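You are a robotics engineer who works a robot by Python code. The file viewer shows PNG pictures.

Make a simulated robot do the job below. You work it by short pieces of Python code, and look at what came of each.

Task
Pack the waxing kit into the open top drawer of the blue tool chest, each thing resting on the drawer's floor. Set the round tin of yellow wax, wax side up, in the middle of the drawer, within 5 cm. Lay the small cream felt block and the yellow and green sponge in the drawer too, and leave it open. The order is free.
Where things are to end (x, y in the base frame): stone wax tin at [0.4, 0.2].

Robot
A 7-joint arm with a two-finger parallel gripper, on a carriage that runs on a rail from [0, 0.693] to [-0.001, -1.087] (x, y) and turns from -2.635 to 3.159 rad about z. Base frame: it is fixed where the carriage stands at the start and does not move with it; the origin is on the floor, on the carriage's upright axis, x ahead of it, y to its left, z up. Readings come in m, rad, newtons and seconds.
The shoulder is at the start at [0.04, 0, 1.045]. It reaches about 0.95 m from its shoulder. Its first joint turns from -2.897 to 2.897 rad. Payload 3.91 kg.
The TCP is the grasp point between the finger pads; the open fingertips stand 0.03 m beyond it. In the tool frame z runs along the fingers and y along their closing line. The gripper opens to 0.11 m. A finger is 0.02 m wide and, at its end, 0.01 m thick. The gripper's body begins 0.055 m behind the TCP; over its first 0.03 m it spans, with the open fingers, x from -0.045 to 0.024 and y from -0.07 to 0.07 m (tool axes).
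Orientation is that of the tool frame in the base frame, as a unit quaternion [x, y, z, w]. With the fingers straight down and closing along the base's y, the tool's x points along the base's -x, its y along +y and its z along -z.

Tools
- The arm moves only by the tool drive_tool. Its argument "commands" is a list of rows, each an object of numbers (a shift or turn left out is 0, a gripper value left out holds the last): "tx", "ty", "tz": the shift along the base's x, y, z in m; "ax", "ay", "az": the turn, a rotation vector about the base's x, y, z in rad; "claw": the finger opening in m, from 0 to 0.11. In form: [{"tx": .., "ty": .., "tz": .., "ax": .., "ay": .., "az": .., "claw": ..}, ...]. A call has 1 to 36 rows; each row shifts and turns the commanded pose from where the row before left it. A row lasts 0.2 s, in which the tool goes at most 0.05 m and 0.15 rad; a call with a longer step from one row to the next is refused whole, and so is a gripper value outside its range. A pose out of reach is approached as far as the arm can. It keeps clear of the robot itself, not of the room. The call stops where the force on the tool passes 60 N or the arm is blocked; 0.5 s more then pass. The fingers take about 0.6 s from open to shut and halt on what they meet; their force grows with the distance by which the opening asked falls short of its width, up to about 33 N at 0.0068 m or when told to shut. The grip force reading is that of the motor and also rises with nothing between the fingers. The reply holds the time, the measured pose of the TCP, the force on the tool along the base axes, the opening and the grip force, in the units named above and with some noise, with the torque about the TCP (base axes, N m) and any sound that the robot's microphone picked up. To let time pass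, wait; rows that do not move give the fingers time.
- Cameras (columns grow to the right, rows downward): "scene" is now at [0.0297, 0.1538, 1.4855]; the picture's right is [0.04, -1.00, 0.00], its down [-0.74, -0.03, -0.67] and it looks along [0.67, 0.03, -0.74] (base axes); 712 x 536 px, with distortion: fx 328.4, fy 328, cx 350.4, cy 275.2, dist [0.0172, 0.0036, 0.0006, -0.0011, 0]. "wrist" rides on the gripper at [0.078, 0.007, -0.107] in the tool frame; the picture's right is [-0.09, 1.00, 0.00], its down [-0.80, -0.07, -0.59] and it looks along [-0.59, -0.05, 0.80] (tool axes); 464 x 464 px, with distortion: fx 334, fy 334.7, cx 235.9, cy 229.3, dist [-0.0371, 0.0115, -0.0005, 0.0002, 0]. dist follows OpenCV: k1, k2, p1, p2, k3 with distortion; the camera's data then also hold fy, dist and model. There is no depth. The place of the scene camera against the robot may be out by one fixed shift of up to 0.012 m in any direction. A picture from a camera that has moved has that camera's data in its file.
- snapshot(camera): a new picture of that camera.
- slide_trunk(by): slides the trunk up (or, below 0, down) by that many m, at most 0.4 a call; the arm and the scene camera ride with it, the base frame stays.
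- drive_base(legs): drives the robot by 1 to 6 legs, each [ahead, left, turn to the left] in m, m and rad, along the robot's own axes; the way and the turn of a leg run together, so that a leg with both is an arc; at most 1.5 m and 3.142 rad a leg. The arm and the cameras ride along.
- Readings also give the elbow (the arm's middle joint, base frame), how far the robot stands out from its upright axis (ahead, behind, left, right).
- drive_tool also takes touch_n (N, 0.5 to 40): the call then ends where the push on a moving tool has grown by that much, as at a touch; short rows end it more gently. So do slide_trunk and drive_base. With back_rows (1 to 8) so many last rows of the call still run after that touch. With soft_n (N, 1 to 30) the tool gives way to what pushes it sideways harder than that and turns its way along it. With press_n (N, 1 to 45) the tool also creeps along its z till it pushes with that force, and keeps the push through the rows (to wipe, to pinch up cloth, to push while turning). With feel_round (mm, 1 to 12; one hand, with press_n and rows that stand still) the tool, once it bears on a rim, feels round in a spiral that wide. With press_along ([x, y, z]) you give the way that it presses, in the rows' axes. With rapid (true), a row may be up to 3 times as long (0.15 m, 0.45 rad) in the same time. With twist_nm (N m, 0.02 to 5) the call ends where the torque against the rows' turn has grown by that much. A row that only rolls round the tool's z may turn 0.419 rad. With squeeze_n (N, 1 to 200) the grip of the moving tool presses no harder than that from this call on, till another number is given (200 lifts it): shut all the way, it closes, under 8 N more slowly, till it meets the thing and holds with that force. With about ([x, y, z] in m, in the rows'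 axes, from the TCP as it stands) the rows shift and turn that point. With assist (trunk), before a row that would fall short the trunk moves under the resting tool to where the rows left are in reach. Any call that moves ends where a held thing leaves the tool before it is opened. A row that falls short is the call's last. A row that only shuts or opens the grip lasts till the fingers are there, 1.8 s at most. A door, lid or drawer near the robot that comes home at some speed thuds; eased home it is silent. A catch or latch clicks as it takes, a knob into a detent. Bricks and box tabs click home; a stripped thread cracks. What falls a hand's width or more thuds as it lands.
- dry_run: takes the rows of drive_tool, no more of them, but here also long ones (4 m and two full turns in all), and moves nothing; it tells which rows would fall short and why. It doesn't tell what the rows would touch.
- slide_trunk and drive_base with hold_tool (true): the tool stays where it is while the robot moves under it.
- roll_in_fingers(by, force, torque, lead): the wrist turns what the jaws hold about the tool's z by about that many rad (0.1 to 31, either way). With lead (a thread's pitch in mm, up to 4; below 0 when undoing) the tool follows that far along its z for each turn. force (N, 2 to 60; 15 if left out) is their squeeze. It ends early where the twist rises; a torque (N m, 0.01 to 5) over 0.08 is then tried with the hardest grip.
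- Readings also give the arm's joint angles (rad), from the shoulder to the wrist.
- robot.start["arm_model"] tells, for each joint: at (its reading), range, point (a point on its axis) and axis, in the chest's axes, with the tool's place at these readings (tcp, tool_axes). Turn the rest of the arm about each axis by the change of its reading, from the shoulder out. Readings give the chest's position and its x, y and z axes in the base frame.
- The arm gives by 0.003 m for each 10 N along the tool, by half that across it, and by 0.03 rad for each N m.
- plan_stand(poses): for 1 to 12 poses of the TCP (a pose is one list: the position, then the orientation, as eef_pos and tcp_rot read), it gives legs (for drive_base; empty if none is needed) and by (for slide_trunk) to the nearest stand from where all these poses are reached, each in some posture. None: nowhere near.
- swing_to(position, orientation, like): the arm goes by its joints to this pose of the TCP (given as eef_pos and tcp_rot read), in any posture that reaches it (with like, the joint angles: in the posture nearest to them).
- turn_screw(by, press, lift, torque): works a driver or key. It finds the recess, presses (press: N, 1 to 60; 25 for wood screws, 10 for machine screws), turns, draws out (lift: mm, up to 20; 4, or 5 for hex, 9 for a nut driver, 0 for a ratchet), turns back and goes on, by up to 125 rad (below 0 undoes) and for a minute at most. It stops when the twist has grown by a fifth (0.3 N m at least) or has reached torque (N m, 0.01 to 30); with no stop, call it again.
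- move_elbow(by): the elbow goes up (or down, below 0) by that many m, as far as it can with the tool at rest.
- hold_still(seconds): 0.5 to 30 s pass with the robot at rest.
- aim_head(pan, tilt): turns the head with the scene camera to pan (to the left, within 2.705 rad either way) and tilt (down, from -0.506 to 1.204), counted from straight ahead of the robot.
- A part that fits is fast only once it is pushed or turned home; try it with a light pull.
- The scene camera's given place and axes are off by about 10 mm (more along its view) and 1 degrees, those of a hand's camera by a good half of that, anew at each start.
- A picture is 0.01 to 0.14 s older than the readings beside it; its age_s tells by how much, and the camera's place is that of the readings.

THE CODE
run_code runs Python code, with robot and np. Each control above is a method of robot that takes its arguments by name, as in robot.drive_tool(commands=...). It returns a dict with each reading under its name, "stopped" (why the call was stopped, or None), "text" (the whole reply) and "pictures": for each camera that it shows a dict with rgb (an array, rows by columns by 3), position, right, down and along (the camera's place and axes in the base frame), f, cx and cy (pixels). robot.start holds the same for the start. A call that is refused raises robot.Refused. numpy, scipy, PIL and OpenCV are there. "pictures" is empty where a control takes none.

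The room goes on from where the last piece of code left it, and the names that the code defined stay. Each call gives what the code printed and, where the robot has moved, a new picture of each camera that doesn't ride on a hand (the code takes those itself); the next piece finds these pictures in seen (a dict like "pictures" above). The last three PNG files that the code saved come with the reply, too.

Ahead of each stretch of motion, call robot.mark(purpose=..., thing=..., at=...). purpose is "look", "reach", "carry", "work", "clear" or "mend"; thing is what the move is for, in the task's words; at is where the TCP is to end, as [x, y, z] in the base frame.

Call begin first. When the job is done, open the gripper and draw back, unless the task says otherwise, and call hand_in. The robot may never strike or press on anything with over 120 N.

Request:
begin()

```text
The code runs in /workdir/runs/start0.
clock: 0.0
eef_pos: [0.4355, -0.1581, 1.2539]
tcp_rot: [0.001, 1.0, 0.001, 0.0]
ft_force: [0.4, -0.3, -0.4]
wrist_torque: [-0.02, -0.03, 0.0]
width: 0.11
finger_force: 0.1
joint angles: [0.426, 0.073, 0.049, 1.497, -0.003, 1.571, -0.379]
elbow: [0.0986, -0.0271, 1.4213]
trunk travel left (down, up): [-0.49, 0.1]
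robot x, y, heading: [0.0004, 0.0002, 0.002]
stands out: [0.485, 0.209, 0.903, 1.297]
chest position: [-0.0005, 0.0012, 1.0455]
chest axes: [[1.0, 0.0, 0.0], [0.0, 1.0, 0.0], [0.0, 0.0, 1.0]]
head pan, tilt: [0.04, 0.834]
at 0 s; pictures: scene
```

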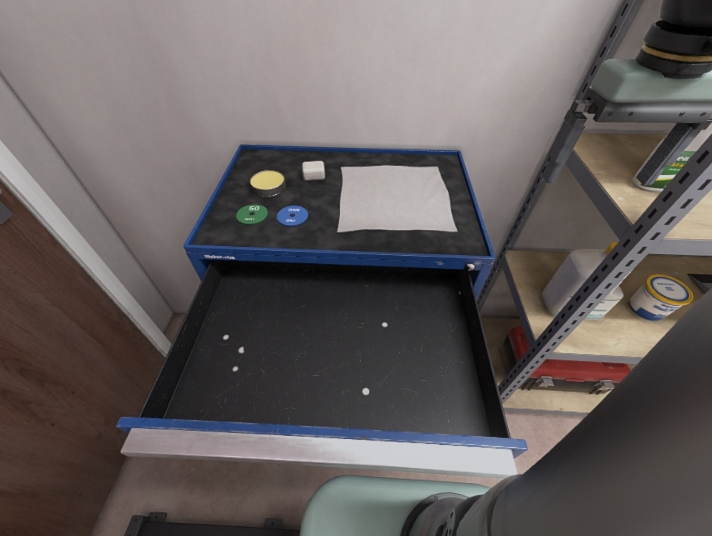

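```python
from PIL import Image
import cv2
s=robot.start
for k,v in s.items():
    if k!='pictures': print(k,v)
p=s['pictures']
for c,d in p.items():
    print(c,{k:v for k,v in d.items() if k!='rgb'})
im=Image.fromarray(p['scene']['rgb'])
im.resize((1424,1072),Image.LANCZOS).save('a.png')
im.crop((170,120,510,300)).resize((1360,720),Image.LANCZOS).save('b.png')
w=robot.snapshot(camera='wrist')
print(w['text'])
print({k:v for k,v in w['pictures']['wrist'].items() if k!='rgb'})
Image.fromarray(w['pictures']['wrist']['rgb']).resize((928,928),Image.LANCZOS).save('c.png')
```

```text
stopped None
text clock: 0.0
eef_pos: [0.4355, -0.1581, 1.2539]
tcp_rot: [0.001, 1.0, 0.001, 0.0]
ft_force: [0.4, -0.3, -0.4]
wrist_torque: [-0.02, -0.03, 0.0]
width: 0.11
finger_force: 0.1
joint angles: [0.426, 0.073, 0.049, 1.497, -0.003, 1.571, -0.379]
elbow: [0.0986, -0.0271, 1.4213]
trunk travel left (down, up): [-0.49, 0.1]
robot x, y, heading: [0.0004, 0.0002, 0.002]
stands out: [0.485, 0.209, 0.903, 1.297]
chest position: [-0.0005, 0.0012, 1.0455]
chest axes: [[1.0, 0.0, 0.0], [0.0, 1.0, 0.0], [0.0, 0.0, 1.0]]
head pan, tilt: [0.04, 0.834]
clock 0.0
eef_pos [0.4355, -0.1581, 1.2539]
tcp_rot [0.001, 1.0, 0.001, 0.0]
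ft_force [0.4, -0.3, -0.4]
wrist_torque [-0.02, -0.03, 0.0]
width 0.11
finger_force 0.1
joint angles [0.426, 0.073, 0.049, 1.497, -0.003, 1.571, -0.379]
elbow [0.0986, -0.0271, 1.4213]
trunk travel left (down, up) [-0.49, 0.1]
robot x, y, heading [0.0004, 0.0002, 0.002]
stands out [0.485, 0.209, 0.903, 1.297]
chest position [-0.0005, 0.0012, 1.0455]
chest axes [[1.0, 0.0, 0.0], [0.0, 1.0, 0.0], [0.0, 0.0, 1.0]]
head pan, tilt [0.04, 0.834]
arm_model {'at': [0.42656, 0.0733, 0.04852, 1.49679, -0.00349, 1.57167, -0.37804], 'range': [[-2.86234, 2.86234], [-1.46608, 2.05949], [-2.56563, 2.56563], [0.03491, 2.56563], [-2.86234, 2.86234], [-2.00713, 2.00713], [-3.00197, 3.00197]], 'point': [[0.04, 0.0, -0.16], [0.04, 0.0, 0.0], [0.0476, -0.0035, 0.1137], [0.1004, -0.0254, 0.3762], [0.2074, -0.0681, 0.4141], [0.4349, -0.1584, 0.4143], [0.4349, -0.1584, 0.3443]], 'axis': [[0.0, 0.0, -1.0], [0.4137, 0.9104, 0.0], [0.0667, -0.0303, 0.9973], [0.3692, 0.9294, 0.0036], [0.9294, -0.3692, 0.0008], [0.3692, 0.9294, 0.0], [0.0, 0.0, -1.0]], 'slides': [False, False, False, False, False, False, False], 'tcp': [0.4349, -0.1584, 0.2093], 'tool_axes': [[-1.0, 0.0001, 0.0], [0.0001, 1.0, 0.0], [0.0, 0.0, -1.0]]}
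scene {'position': array([0.0297, 0.1538, 1.4855]), 'right': array([ 0.0396, -0.9992,  0.    ]), 'down': array([-0.7397, -0.0293, -0.6723]), 'along': array([ 0.6718,  0.0266, -0.7403]), 'f': 328.4, 'cx': 350.4, 'cy': 275.2, 'fy': 328.0, 'dist': array([ 0.0172,  0.0036,  0.0006, -0.0011,  0.    ]), 'model': 'radial', 'age_s': 0.046}
wrist {'position': array([ 0.3571, -0.1503,  1.3608]), 'right': array([ 8.850e-02,  9.961e-01, -1.000e-04]), 'down': array([ 0.8004, -0.0711,  0.5952]), 'along': array([ 0.5929, -0.0527, -0.8036]), 'f': 334.0, 'cx': 235.9, 'cy': 229.3, 'fy': 334.7, 'dist': array([-0.0371,  0.0115, -0.0005,  0.0002,  0.    ]), 'model': 'radial', 'age_s': 0.035}
taken
{'position': array([ 0.3571, -0.1503,  1.3608]), 'right': array([ 8.850e-02,  9.961e-01, -1.000e-04]), 'down': array([ 0.8004, -0.0711,  0.5952]), 'along': array([ 0.5929, -0.0527, -0.8036]), 'f': 334.0, 'cx': 235.9, 'cy': 229.3, 'fy': 334.7, 'dist': array([-0.0371,  0.0115, -0.0005,  0.0002,  0.    ]), 'model': 'radial', 'age_s': 0.035}
at 0 s; pictures: a.png, b.png, c.png
```

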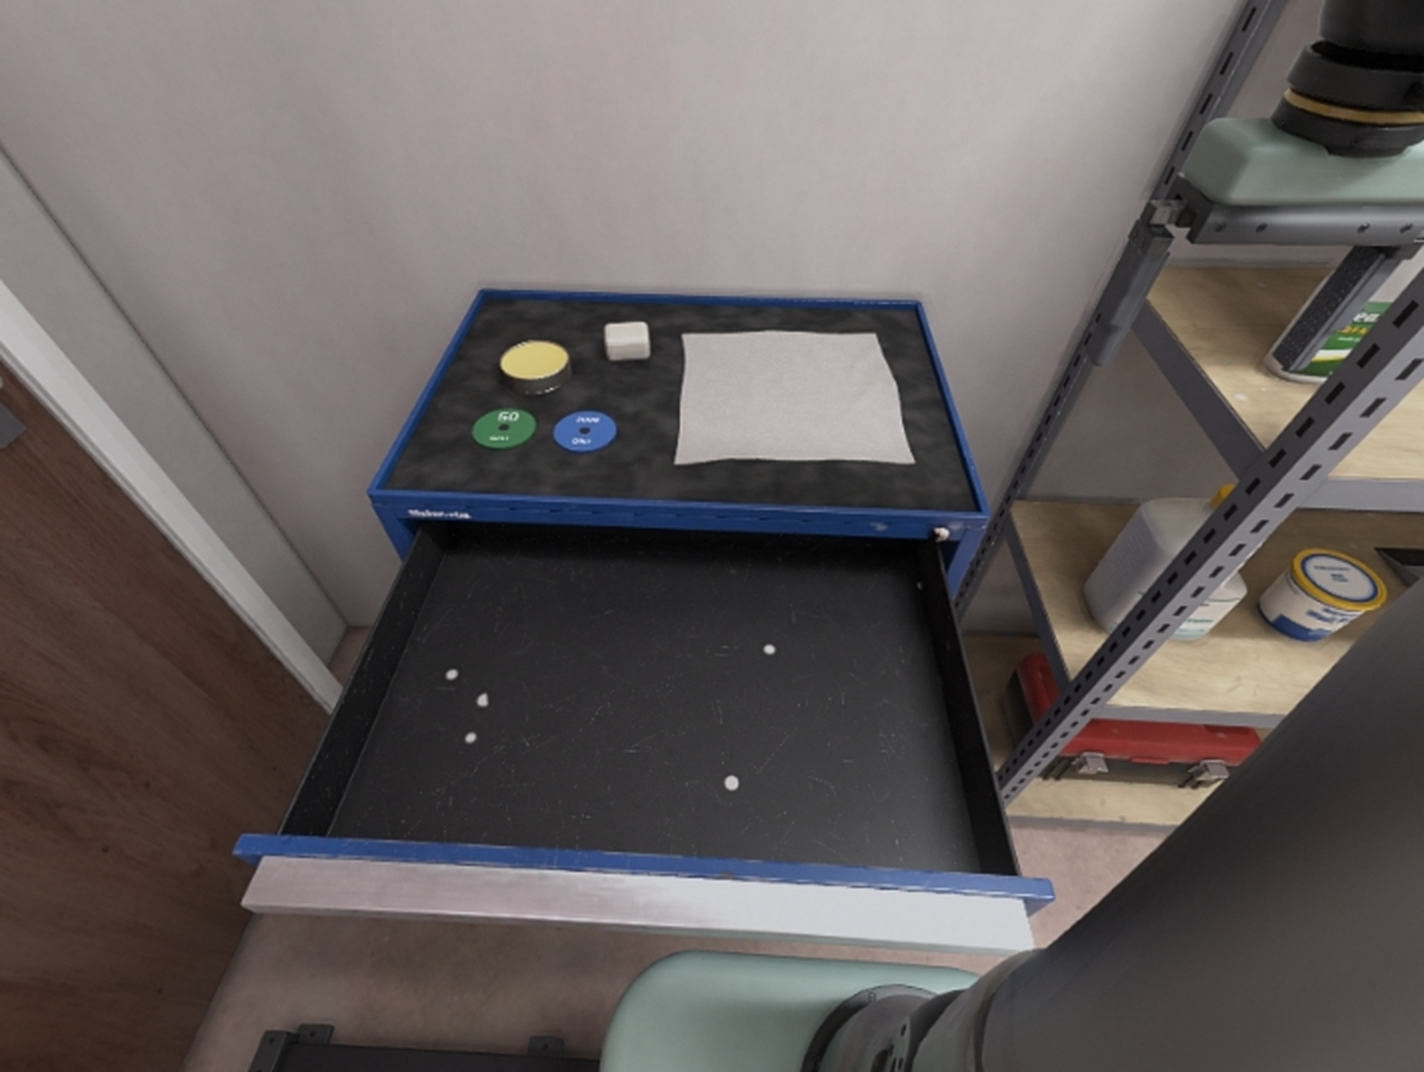

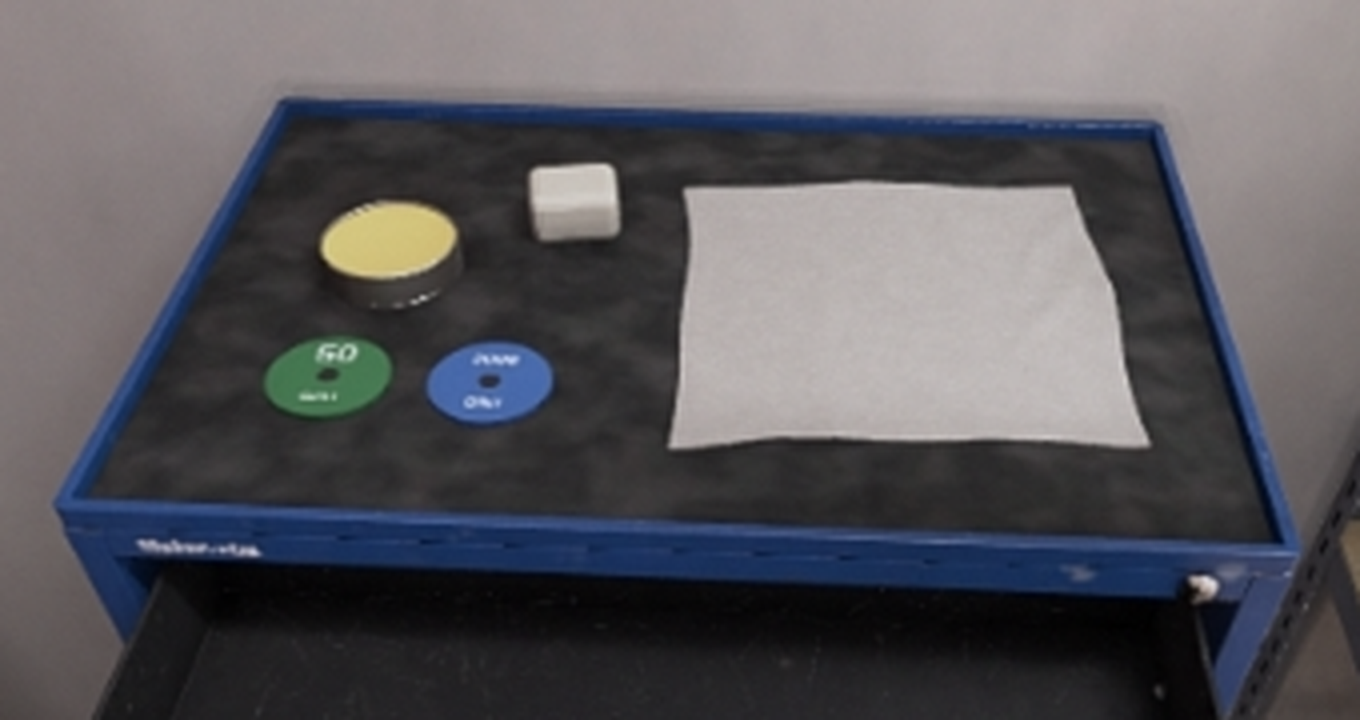

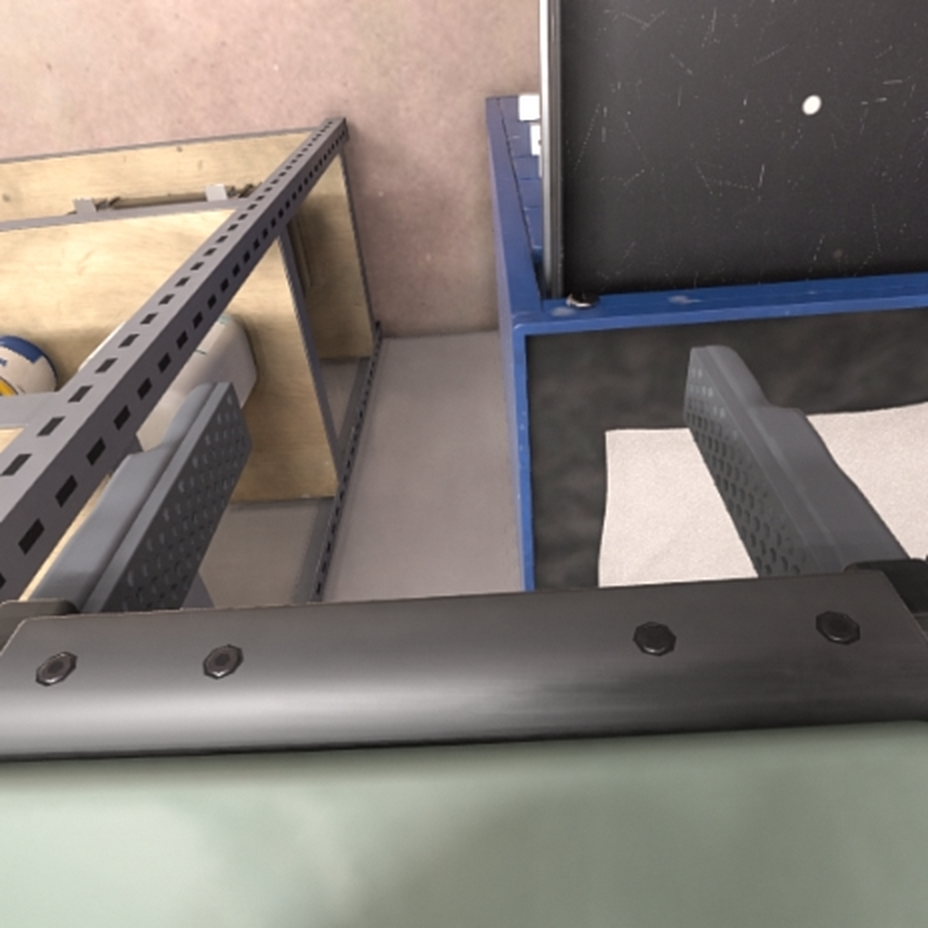

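```python
S0=p['scene']; W0=w['pictures']['wrist']
def ray(c,u,v):
    K=np.array([[c['f'],0,c['cx']],[0,c.get('fy',c['f']),c['cy']],[0,0,1.]])
    x,y=cv2.undistortPoints(np.array([[[u,v]]],float),K,np.array(c['dist'],float))[0,0]
    d=x*np.array(c['right'])+y*np.array(c['down'])+np.array(c['along'])
    return np.array(c['position']),d/np.linalg.norm(d)
def onz(c,u,v,z):
    o,d=ray(c,u,v); return o+d*(z-o[2])/d[2]
def tri(*obs):
    A=np.zeros((3,3));b=np.zeros(3);R=[]
    for c,u,v in obs:
        o,d=ray(c,u,v);M=np.eye(3)-np.outer(d,d);A+=M;b+=M@o;R.append((o,M))
    X=np.linalg.solve(A,b)
    return X.round(4),[round(float(np.linalg.norm(M@(X-o))),4) for o,M in R]
def proj(c,X):
    X=np.array(X,float)-c['position']
    P=np.array([X@c['right'],X@c['down'],X@c['along']])
    K=np.array([[c['f'],0,c['cx']],[0,c.get('fy',c['f']),c['cy']],[0,0,1.]])
    return cv2.projectPoints(P[None],np.zeros(3),np.zeros(3),K,np.array(c['dist'],float))[0][0,0]
print('spot',tri((S0,384.7,324.8),(W0,406,52.3)))
print('corner',tri((S0,494,258),(W0,257,162)))
print('cloth',tri((S0,457,231.5),(W0,303,215)))
print('lock',tri((S0,470.5,267),(W0,291,150)))
robot.mark(purpose='look',thing='yellow and green sponge',at=s['eef_pos'])
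r=robot.aim_head(pan=-0.85,tilt=0.6)
print(r['text'])
```

```text
spot (array([0.4585, 0.0874, 0.8377]), [0.0056, 0.0056])
corner (array([ 0.5386, -0.1369,  0.9871]), [0.0053, 0.0053])
cloth (array([ 0.6297, -0.0765,  0.9792]), [0.007, 0.007])
lock (array([ 0.5374, -0.0931,  0.9601]), [0.0039, 0.0039])
clock: 1.6
eef_pos: [0.4355, -0.1581, 1.2539]
tcp_rot: [0.001, 1.0, 0.001, 0.0]
ft_force: [0.2, -0.1, 0.0]
wrist_torque: [-0.03, 0.01, 0.01]
width: 0.11
finger_force: 0.1
joint angles: [0.426, 0.073, 0.049, 1.497, -0.003, 1.571, -0.379]
elbow: [0.0986, -0.0271, 1.4213]
trunk travel left (down, up): [-0.49, 0.1]
robot x, y, heading: [0.0004, 0.0002, 0.002]
stands out: [0.485, 0.209, 0.903, 1.297]
chest position: [-0.0005, 0.0012, 1.0455]
chest axes: [[1.0, 0.0, 0.0], [0.0, 1.0, 0.0], [0.0, 0.0, 1.0]]
head pan, tilt: [-0.852, 0.6]
at 2 s; pictures: scene
```

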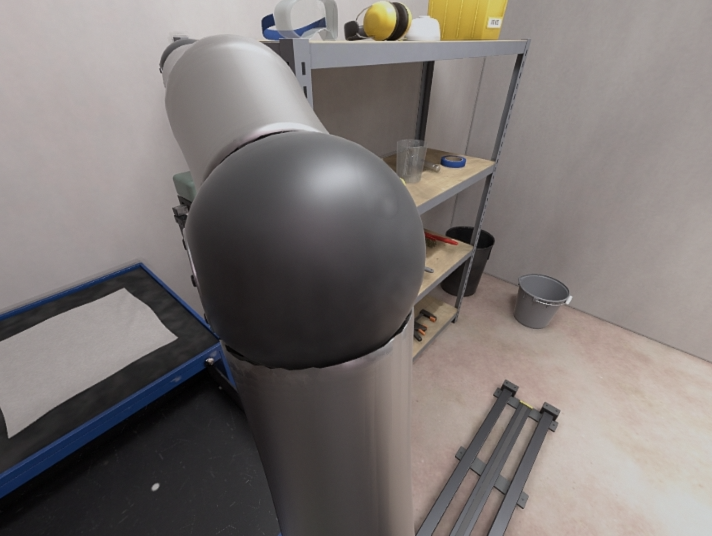

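```python
S1=seen['scene']
print({k:v for k,v in S1.items() if k!='rgb'})
Image.fromarray(S1['rgb']).crop((240,0,600,380)).resize((1080,1140),Image.LANCZOS).save('a.png')
Image.fromarray(S0['rgb']).crop((480,100,712,420)).resize((928,1280),Image.LANCZOS).save('b.png')
print('spot',tri((S0,384.7,324.8),(W0,406,52.3),(S1,155.5,487)))
for n,(u,v) in dict(FL=(185,246),FR=(494,258),BL=(240,145),BR=(460,150)).items():
    print(n,onz(S0,u,v,0.985).round(3))
print('tin top',onz(S0,267.5,180,1.01),'felt',onz(S0,313.3,166,1.01))
for n,(u,v) in dict(fl=(166,417),fr=(490,436),bl=(222,277),br=(458,286)).items():
    print(n,onz(S0,u,v,0.838).round(3))
for z in (0.9,0.92,0.94):
  print(z,[onz(S0,u,v,z).round(3) for (u,v) in [(120,417),(526,440),(208,264),(467,270)]])
```

```text
{'position': array([0.0055, 0.0667, 1.5098]), 'right': array([-0.752 , -0.6592,  0.    ]), 'down': array([-0.3726,  0.4251, -0.8249]), 'along': array([ 0.5437, -0.6203, -0.5653]), 'f': 328.4, 'cx': 350.4, 'cy': 275.2, 'fy': 328.0, 'dist': array([ 0.0172,  0.0036,  0.0006, -0.0011,  0.    ]), 'model': 'radial', 'age_s': 0.041}
spot (array([0.4588, 0.087 , 0.8415]), [0.0045, 0.0071, 0.0036])
FL [0.557 0.543 0.985]
FR [ 0.546 -0.136  0.985]
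BL [1.032 0.546 0.985]
BR [ 1.028 -0.151  0.985]
tin top [0.79306383 0.40341811 1.01      ] felt [0.86976675 0.29074035 1.01      ]
fl [0.24  0.512 0.838]
fr [ 0.229 -0.095  0.838]
bl [0.598 0.516 0.838]
br [ 0.591 -0.102  0.838]
0.9 [array([0.218, 0.555, 0.9  ]), array([ 0.207, -0.128,  0.9  ]), array([0.585, 0.528, 0.9  ]), array([ 0.59 , -0.109,  0.9  ])]
0.92 [array([0.211, 0.542, 0.92 ]), array([ 0.201, -0.119,  0.92 ]), array([0.566, 0.515, 0.92 ]), array([ 0.57, -0.1 ,  0.92])]
0.94 [array([0.205, 0.528, 0.94 ]), array([ 0.195, -0.109,  0.94 ]), array([0.547, 0.503, 0.94 ]), array([ 0.551, -0.091,  0.94 ])]
at 2 s; pictures: a.png, b.png
```

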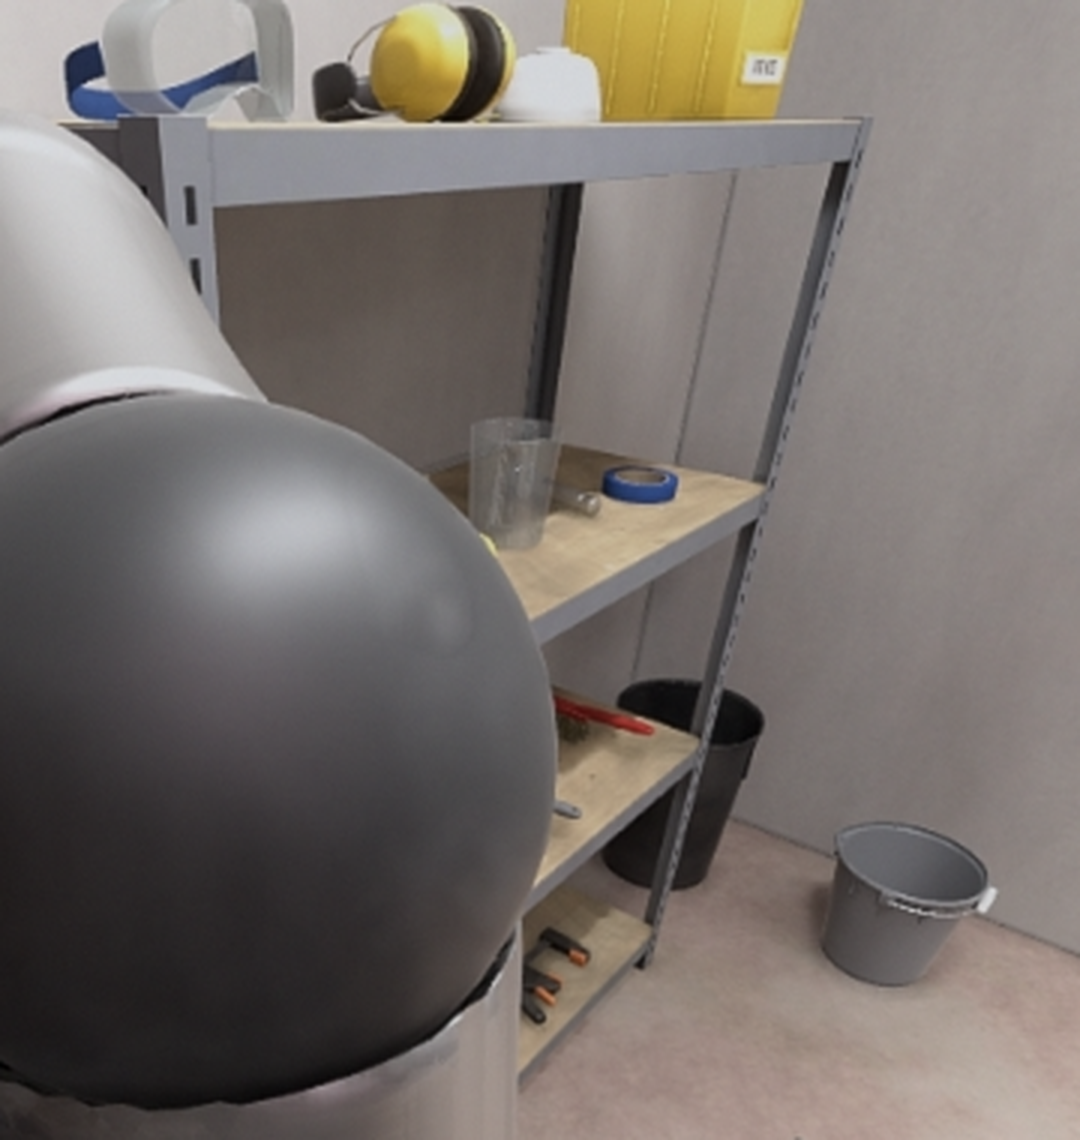

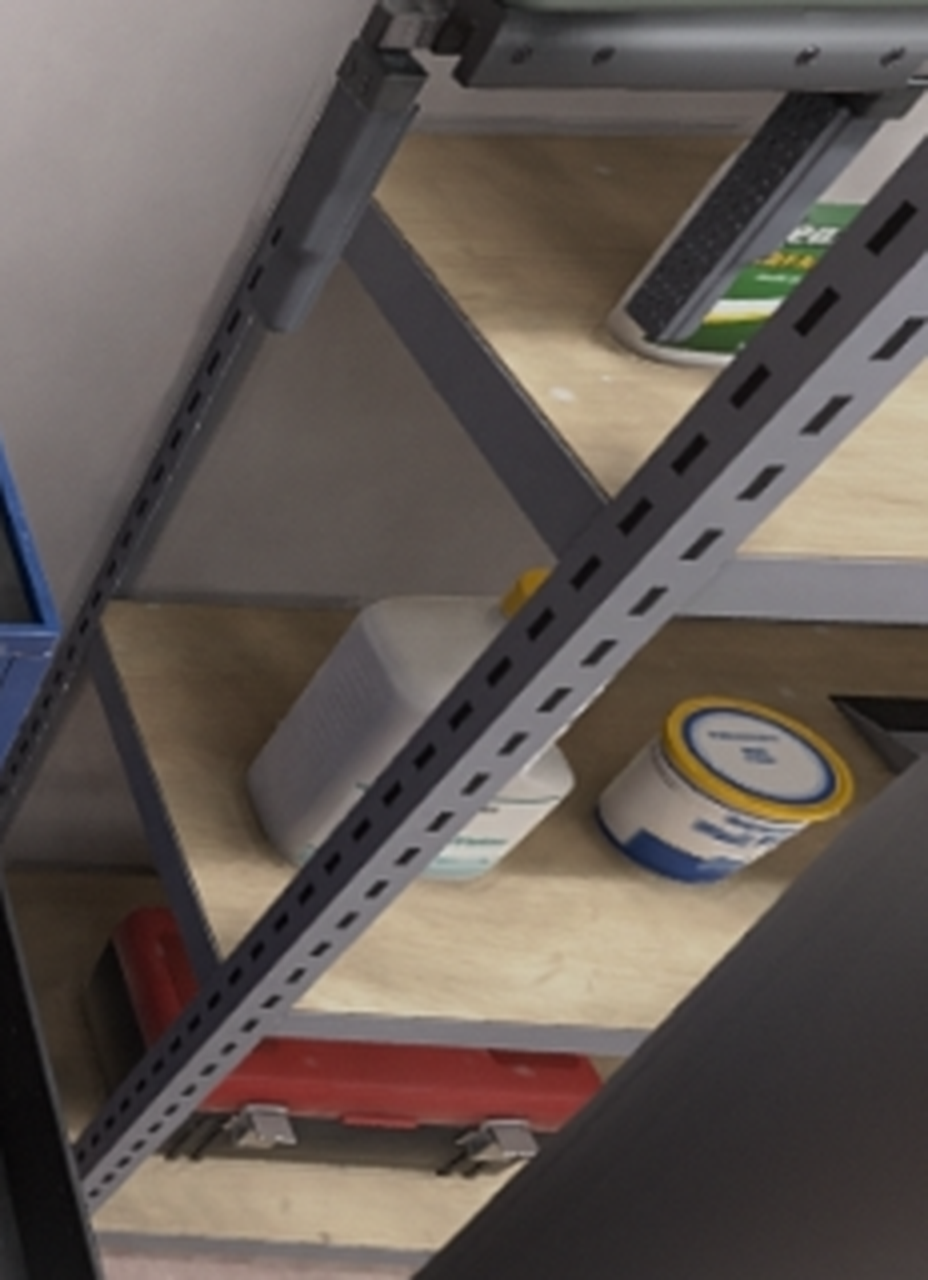

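```python
from scipy.spatial.transform import Rotation as Rot, Slerp
R_down=Rot.from_quat([0,1,0,0])
def ori(tilt,yaw=0,roll=0):
    # tilt (deg): fingers lean toward +x ; yaw about base z ; roll about tool z
    return Rot.from_euler('z',yaw,degrees=True)*Rot.from_euler('y',-tilt,degrees=True)*R_down*Rot.from_euler('z',roll,degrees=True)
print(ori(30).as_matrix().round(2))
last=r
def row(dp,dr,claw=None):
    d=dict(tx=float(dp[0]),ty=float(dp[1]),tz=float(dp[2]),ax=float(dr[0]),ay=float(dr[1]),az=float(dr[2]))
    if claw is not None: d['claw']=float(claw)
    return d
def dry(poses,start=None):
    P=np.array(last['eef_pos']);Q=Rot.from_quat(last['tcp_rot']);rows=[]
    for p_,q_ in poses:
        rows.append(row(np.array(p_)-P,(q_*Q.inv()).as_rotvec()));P=np.array(p_);Q=q_
    return robot.dry_run(commands=rows)
off=np.array([0,0.30,0])
for t in (10,15,20,25):
    print('tin',t,dry([(np.array([0.77,0.40,1.12])-off,ori(t,7)),(np.array([0.80,0.40,1.01])-off,ori(t,7))])['text'])
for t in (30,35,40,45):
    print('felt',t,dry([(np.array([0.82,0.29,1.10])-off,ori(t,0)),(np.array([0.88,0.29,1.01])-off,ori(t,0))])['text'])
for t in (20,):
    print('drawer',t,dry([(np.array([0.42,0.2,1.10])-off,ori(t,0)),(np.array([0.40,0.2,0.87])-off,ori(t,0))])['text'])
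print(robot.plan_stand(poses=[[0.80,0.40,1.01,*ori(20,7).as_quat()],[0.88,0.29,1.01,*ori(35,0).as_quat()],[0.4,0.2,0.87,*ori(20,0).as_quat()],[0.45,0.38,0.87,*ori(35,0).as_quat()]]))
```

```text
[[-0.87  0.    0.5 ]
 [ 0.    1.    0.  ]
 [-0.5   0.   -0.87]]
tin 10 would fall short: row 1, 2 (row 1: the arm is stretched; short by 0.014 m and 0.0 rad; the last pose is in reach with the trunk moved by 0.05 m; with assist the robot looks for a place from which the rows are in reach)
tin 15 every row is in reach
tin 20 every row is in reach
tin 25 every row is in reach
felt 30 would fall short: row 2 (row 2: the arm is stretched; short by 0.014 m and 0.0 rad; the last pose is in reach with the trunk moved by 0.05 m; with assist the robot looks for a place from which the rows are in reach)
felt 35 every row is in reach
felt 40 every row is in reach
felt 45 every row is in reach
drawer 20 every row is in reach
{'stopped': None, 'text': 'legs: None\nby: None', 'legs': None, 'by': None, 'pictures': {}}
at 2 s; pictures: scene
```

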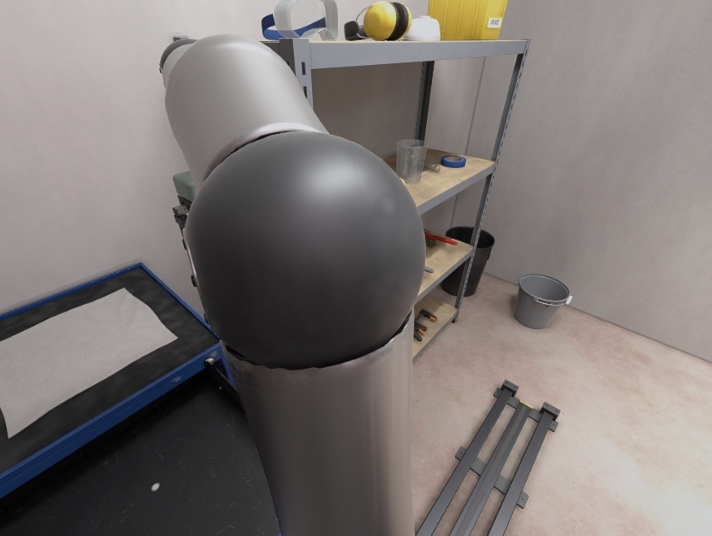

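```python
from scipy.interpolate import CubicSpline, PchipInterpolator
def cur(): return np.array(last['eef_pos']),Rot.from_quat(last['tcp_rot'])
def plan(wps,vmax=0.045,wmax=0.13,claw=None,ease=True,rad=0.04,start=None):
    """rows through waypoints [(pos,rot)], corners rounded, eased ends"""
    P0,Q0=start if start is not None else cur()
    Ps=[P0]+[np.array(a,float) for a,_ in wps]; Qs=[Q0]+[b for _,b in wps]
    L=[max(np.linalg.norm(Ps[i+1]-Ps[i])/vmax,(Qs[i+1]*Qs[i].inv()).magnitude()/wmax,1e-3) for i in range(len(wps))]
    T=np.r_[0,np.cumsum(L)]
    sl=Slerp(T,Rot.concatenate(Qs)); Pa=np.array(Ps)
    lin=lambda t:np.array([np.interp(t,T,Pa[:,k]) for k in range(3)])
    def pos(t):
        for i in range(1,len(Ps)-1):
            h=min(rad/vmax,L[i-1]/2,L[i]/2)
            if abs(t-T[i])<h:
                u=(t-T[i]+h)/(2*h)
                return (1-u)**2*lin(T[i]-h)+2*u*(1-u)*Pa[i]+u*u*lin(T[i]+h)
        return lin(t)
    n=int(np.ceil(T[-1]+(1.0 if ease else 0)))
    wts=np.ones(n)
    if ease and n>=3: wts[0]=wts[-1]=0.5
    ts=np.r_[0,np.cumsum(wts)]/wts.sum()*T[-1]; ts=np.clip(ts,0,T[-1])
    rows=[]
    for a,b in zip(ts[:-1],ts[1:]):
        rows.append(row(pos(b)-pos(a),(sl(b)*sl(a).inv()).as_rotvec(),claw))
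    return rows
def brief(r):
    print({k:r.get(k) for k in ('stopped','clock','eef_pos','tcp_rot','ft_force','width','finger_force','joint angles','elbow','robot x, y, heading','chest position')})
    extra=[l for l in r['text'].split('\n') if l.split(':')[0] not in ('clock','eef_pos','tcp_rot','ft_force','wrist_torque','width','finger_force','joint angles','elbow','trunk travel left (down, up)','robot x, y, heading','stands out','chest position','chest axes','head pan, tilt')]
    if extra: print(extra)
def go(wps,**kw):
    global last
    opts={k:kw.pop(k) for k in ('touch_n','squeeze_n','assist','back_rows') if k in kw}
    rows=plan(wps,**kw)
    last=robot.drive_tool(commands=rows,**opts); brief(last); return last
def snap(cam,fn=None,scale=2):
    c=robot.snapshot(camera=cam)['pictures'][cam]
    if fn:
        im=Image.fromarray(c['rgb']); im.resize((im.width*scale,im.height*scale),Image.LANCZOS).save(fn)
    return c
robot.mark(purpose='reach',thing='round tin of yellow wax',at=[0.79,0.40,1.01])
last=robot.drive_base(legs=[[0,0.30,0]]); brief(last)
if last['stopped'] is None:
    go([((0.745,0.397,1.12),ori(20,7))])
    W1=snap('wrist','a.png'); S2=snap('scene','b.png')
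```

```text
{'stopped': None, 'clock': 3.8, 'eef_pos': [0.4348, 0.1411, 1.2541], 'tcp_rot': [0.001, 1.0, 0.001, 0.0], 'ft_force': [-0.1, 0.3, 0.2], 'width': 0.11, 'finger_force': 0.0, 'joint angles': [0.426, 0.073, 0.049, 1.497, -0.003, 1.571, -0.379], 'elbow': [0.1015, 0.2729, 1.422], 'robot x, y, heading': [0.0014, 0.2969, -0.003], 'chest position': [0.0011, 0.3001, 1.0453]}
{'stopped': None, 'clock': 7.2, 'eef_pos': [0.7455, 0.3955, 1.1227], 'tcp_rot': [-0.059, 0.983, 0.009, 0.172], 'ft_force': [0.7, 0.2, -0.2], 'width': 0.11, 'finger_force': 0.1, 'joint angles': [-0.056, 0.73, 0.178, 0.923, -0.15, 1.154, 0.084], 'elbow': [0.322, 0.3232, 1.3084], 'robot x, y, heading': [-0.0004, 0.3008, -0.002], 'chest position': [0.0011, 0.3005, 1.0453]}
["joints allow a turn about the tool's z of: [3.142, -3.316]"]
at 7 s; pictures: scene, a.png, b.png
```

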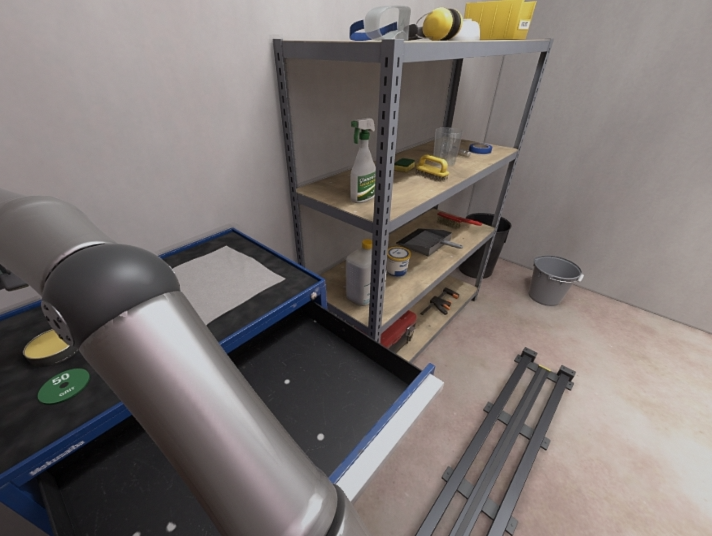

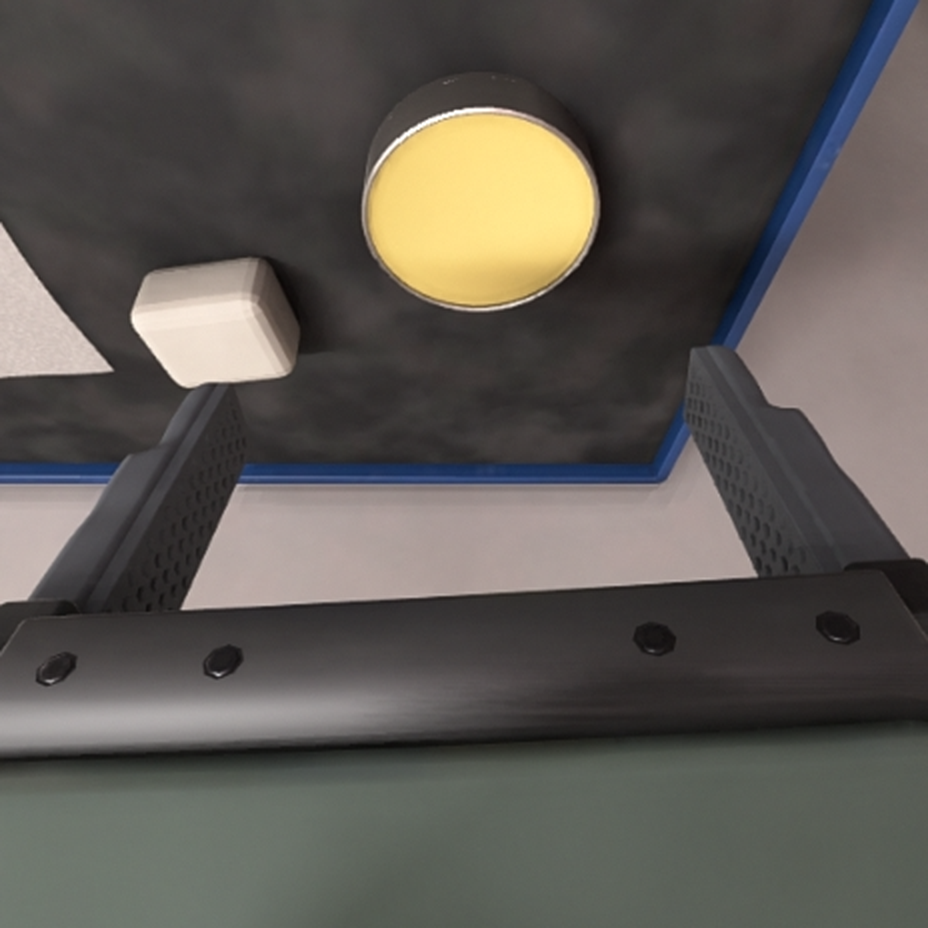

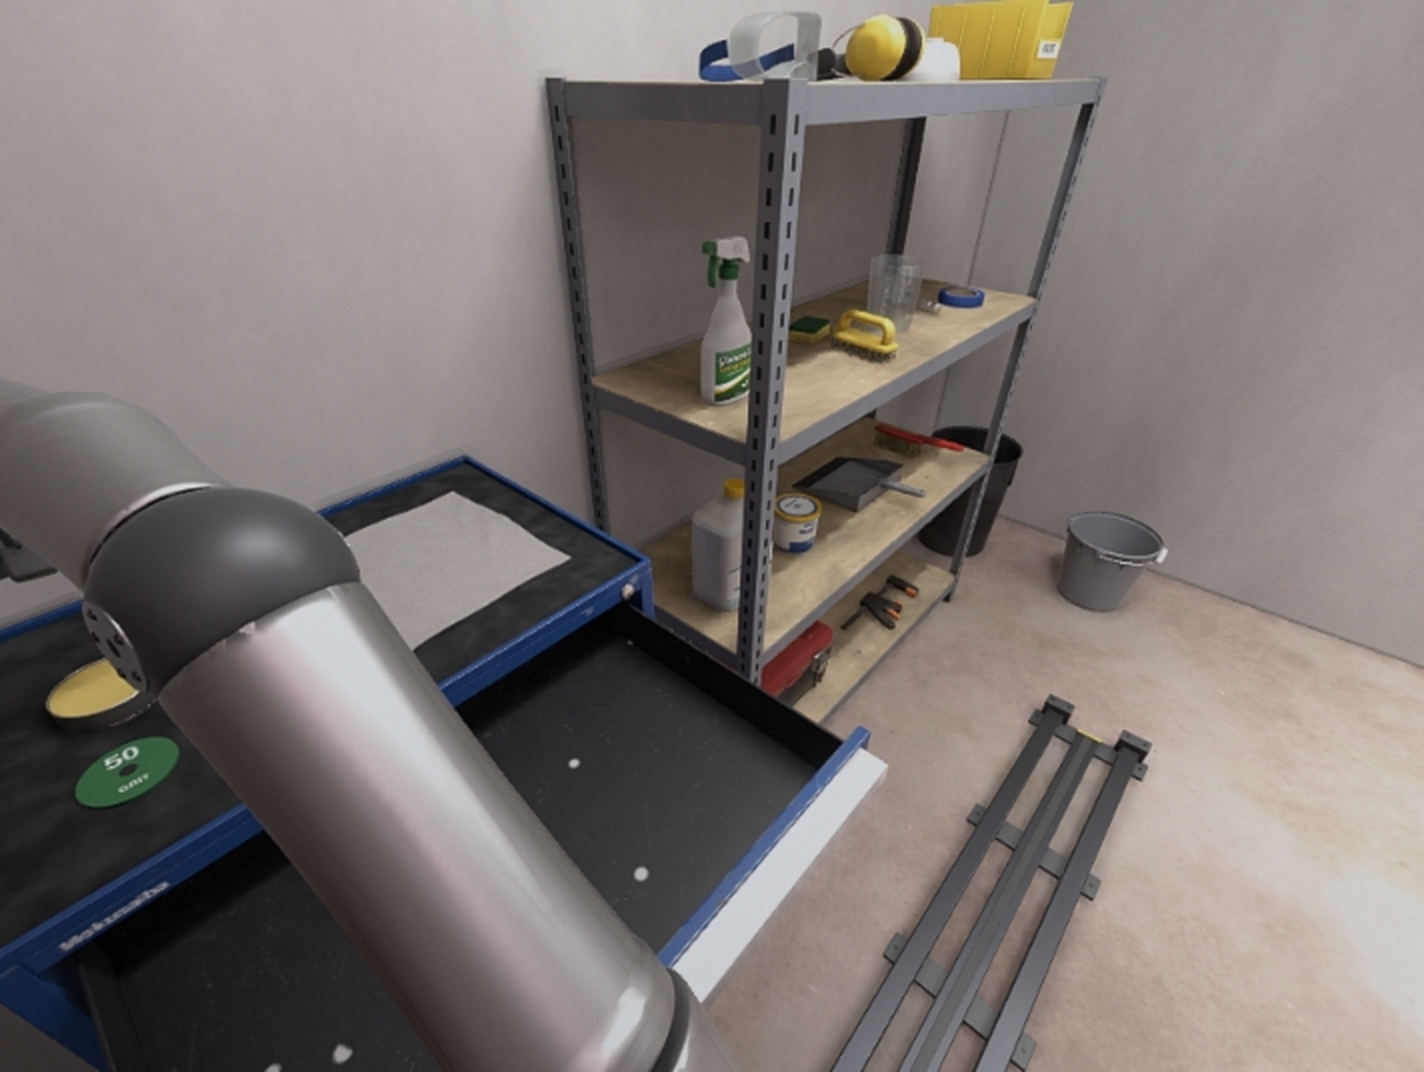

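```python
C=dict(S0=S0,S1=S1,S2=S2,W0=W0,W1=W1)
pts={
'BL':dict(S0=(240,145),W1=(332,241)),
'BR':dict(S0=(460,150.3),S1=(141,262),S2=(232.5,227.5)),
'FR':dict(S0=(494,258),W0=(257,162),S2=(323.5,279.5)),
'clBL':dict(S0=(341,167),W1=(56.5,186.3)),
'clBR':dict(S0=(438,166.5),S1=(124,288),S2=(227,246)),
'clFR':dict(S0=(457,231.5),W0=(303,215),S1=(177,337),S2=(285.5,279)),
'clFL':dict(S0=(337,232),S1=(8,438)),
'A':dict(S0=(384.5,324.6),W0=(405.7,52),S1=(155.5,487),S2=(286.8,381.5)),
'B':dict(S0=(365.5,391.4),S2=(320.5,436.8)),
'Cc':dict(S0=(241.2,350),S2=(171,526.7)),
'green':dict(S0=(251.6,213.3),S2=(63.7,384.7)),
'lock':dict(S0=(470.5,267),W0=(291,150),S2=(314,295.5)),
}
def sheet(items,fn,h=12,sc=8,cols=7):
    tiles=[]
    for lab,c,(u,v) in items:
        M=np.array([[1/sc,0,u-h],[0,1/sc,v-h]],float)
        t=cv2.warpAffine(np.ascontiguousarray(c['rgb']),M,(2*h*sc,2*h*sc),flags=cv2.INTER_CUBIC|cv2.WARP_INVERSE_MAP)
        cv2.drawMarker(t,(h*sc,h*sc),(255,0,0),cv2.MARKER_CROSS,14,1)
        cv2.putText(t,lab,(3,14),0,0.5,(0,255,0),1); tiles.append(t)
    while len(tiles)%cols: tiles.append(np.zeros_like(tiles[0]))
    Image.fromarray(np.vstack([np.hstack(tiles[i:i+cols]) for i in range(0,len(tiles),cols)])).save(fn)
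sheet([(n+' '+k,C[k],uv) for n,o in pts.items() for k,uv in o.items()],'a.png')
for n,o in pts.items(): print(n,tri(*[(C[k],*uv) for k,uv in o.items()]))
def ymask(c,box):
    hsv=cv2.cvtColor(np.ascontiguousarray(c['rgb']),cv2.COLOR_RGB2HSV)
    m=((hsv[...,0]>15)&(hsv[...,0]<35)&(hsv[...,1]>70)&(hsv[...,2]>110)).astype(np.uint8)
    mm=np.zeros_like(m);x0,y0,x1,y1=box;mm[y0:y1,x0:x1]=m[y0:y1,x0:x1]
    return max(cv2.findContours(mm,cv2.RETR_EXTERNAL,cv2.CHAIN_APPROX_NONE)[0],key=len)[:,0,:]
def circ(P):
    A=np.c_[2*P[:,0],2*P[:,1],np.ones(len(P))];x=np.linalg.lstsq(A,(P[:,:2]**2).sum(1),rcond=None)[0]
    return x[:2].round(4),round(2*np.sqrt(x[2]+x[0]**2+x[1]**2),4)
cW=ymask(W1,(170,40,310,170));cS=ymask(S0,(240,160,295,200))
for z in (1.0,1.01,1.02,1.03):
    print(z,circ(np.array([onz(W1,u,v,z) for u,v in cW])),circ(np.array([onz(S0,u,v,z) for u,v in cS])))
Image.fromarray(W1['rgb']).crop((40,20,320,220)).resize((1400,1000),Image.BICUBIC).save('b.png')
```

```text
BL (array([0.7477, 0.4349, 1.127 ]), [0.0001, 0.0001])
BR (array([ 0.9943, -0.1431,  1.001 ]), [0.0023, 0.0016, 0.0008])
FR (array([ 0.5384, -0.136 ,  0.9915]), [0.0041, 0.0073, 0.0047])
clBL (array([0.9037, 0.2201, 0.977 ]), [0.0116, 0.0116])
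clBR (array([ 0.9065, -0.0656,  0.9941]), [0.0022, 0.0013, 0.0011])
clFR (array([ 0.6288, -0.0755,  0.986 ]), [0.0044, 0.0107, 0.0057, 0.0021])
clFL (array([0.6579, 0.2121, 0.9518]), [0.0002, 0.0002])
A (array([0.4568, 0.0856, 0.8465]), [0.0065, 0.0076, 0.0028, 0.003])
B (array([0.2875, 0.1352, 0.8733]), [0.0003, 0.0003])
Cc (array([0.3655, 0.3945, 0.872 ]), [0.0011, 0.0011])
green (array([0.6619, 0.4168, 0.9978]), [0.0017, 0.0017])
lock (array([ 0.5362, -0.0929,  0.9643]), [0.0037, 0.0047, 0.0026])
1.0 (array([0.7823, 0.4043]), np.float64(0.078)) (array([0.8126, 0.4118]), np.float64(0.0864))
1.01 (array([0.7749, 0.4036]), np.float64(0.0741)) (array([0.7965, 0.4064]), np.float64(0.0846))
1.02 (array([0.7674, 0.4029]), np.float64(0.0701)) (array([0.7803, 0.4011]), np.float64(0.0828))
1.03 (array([0.76  , 0.4022]), np.float64(0.0661)) (array([0.7642, 0.3958]), np.float64(0.0811))
at 7 s; pictures: a.png, b.png
```

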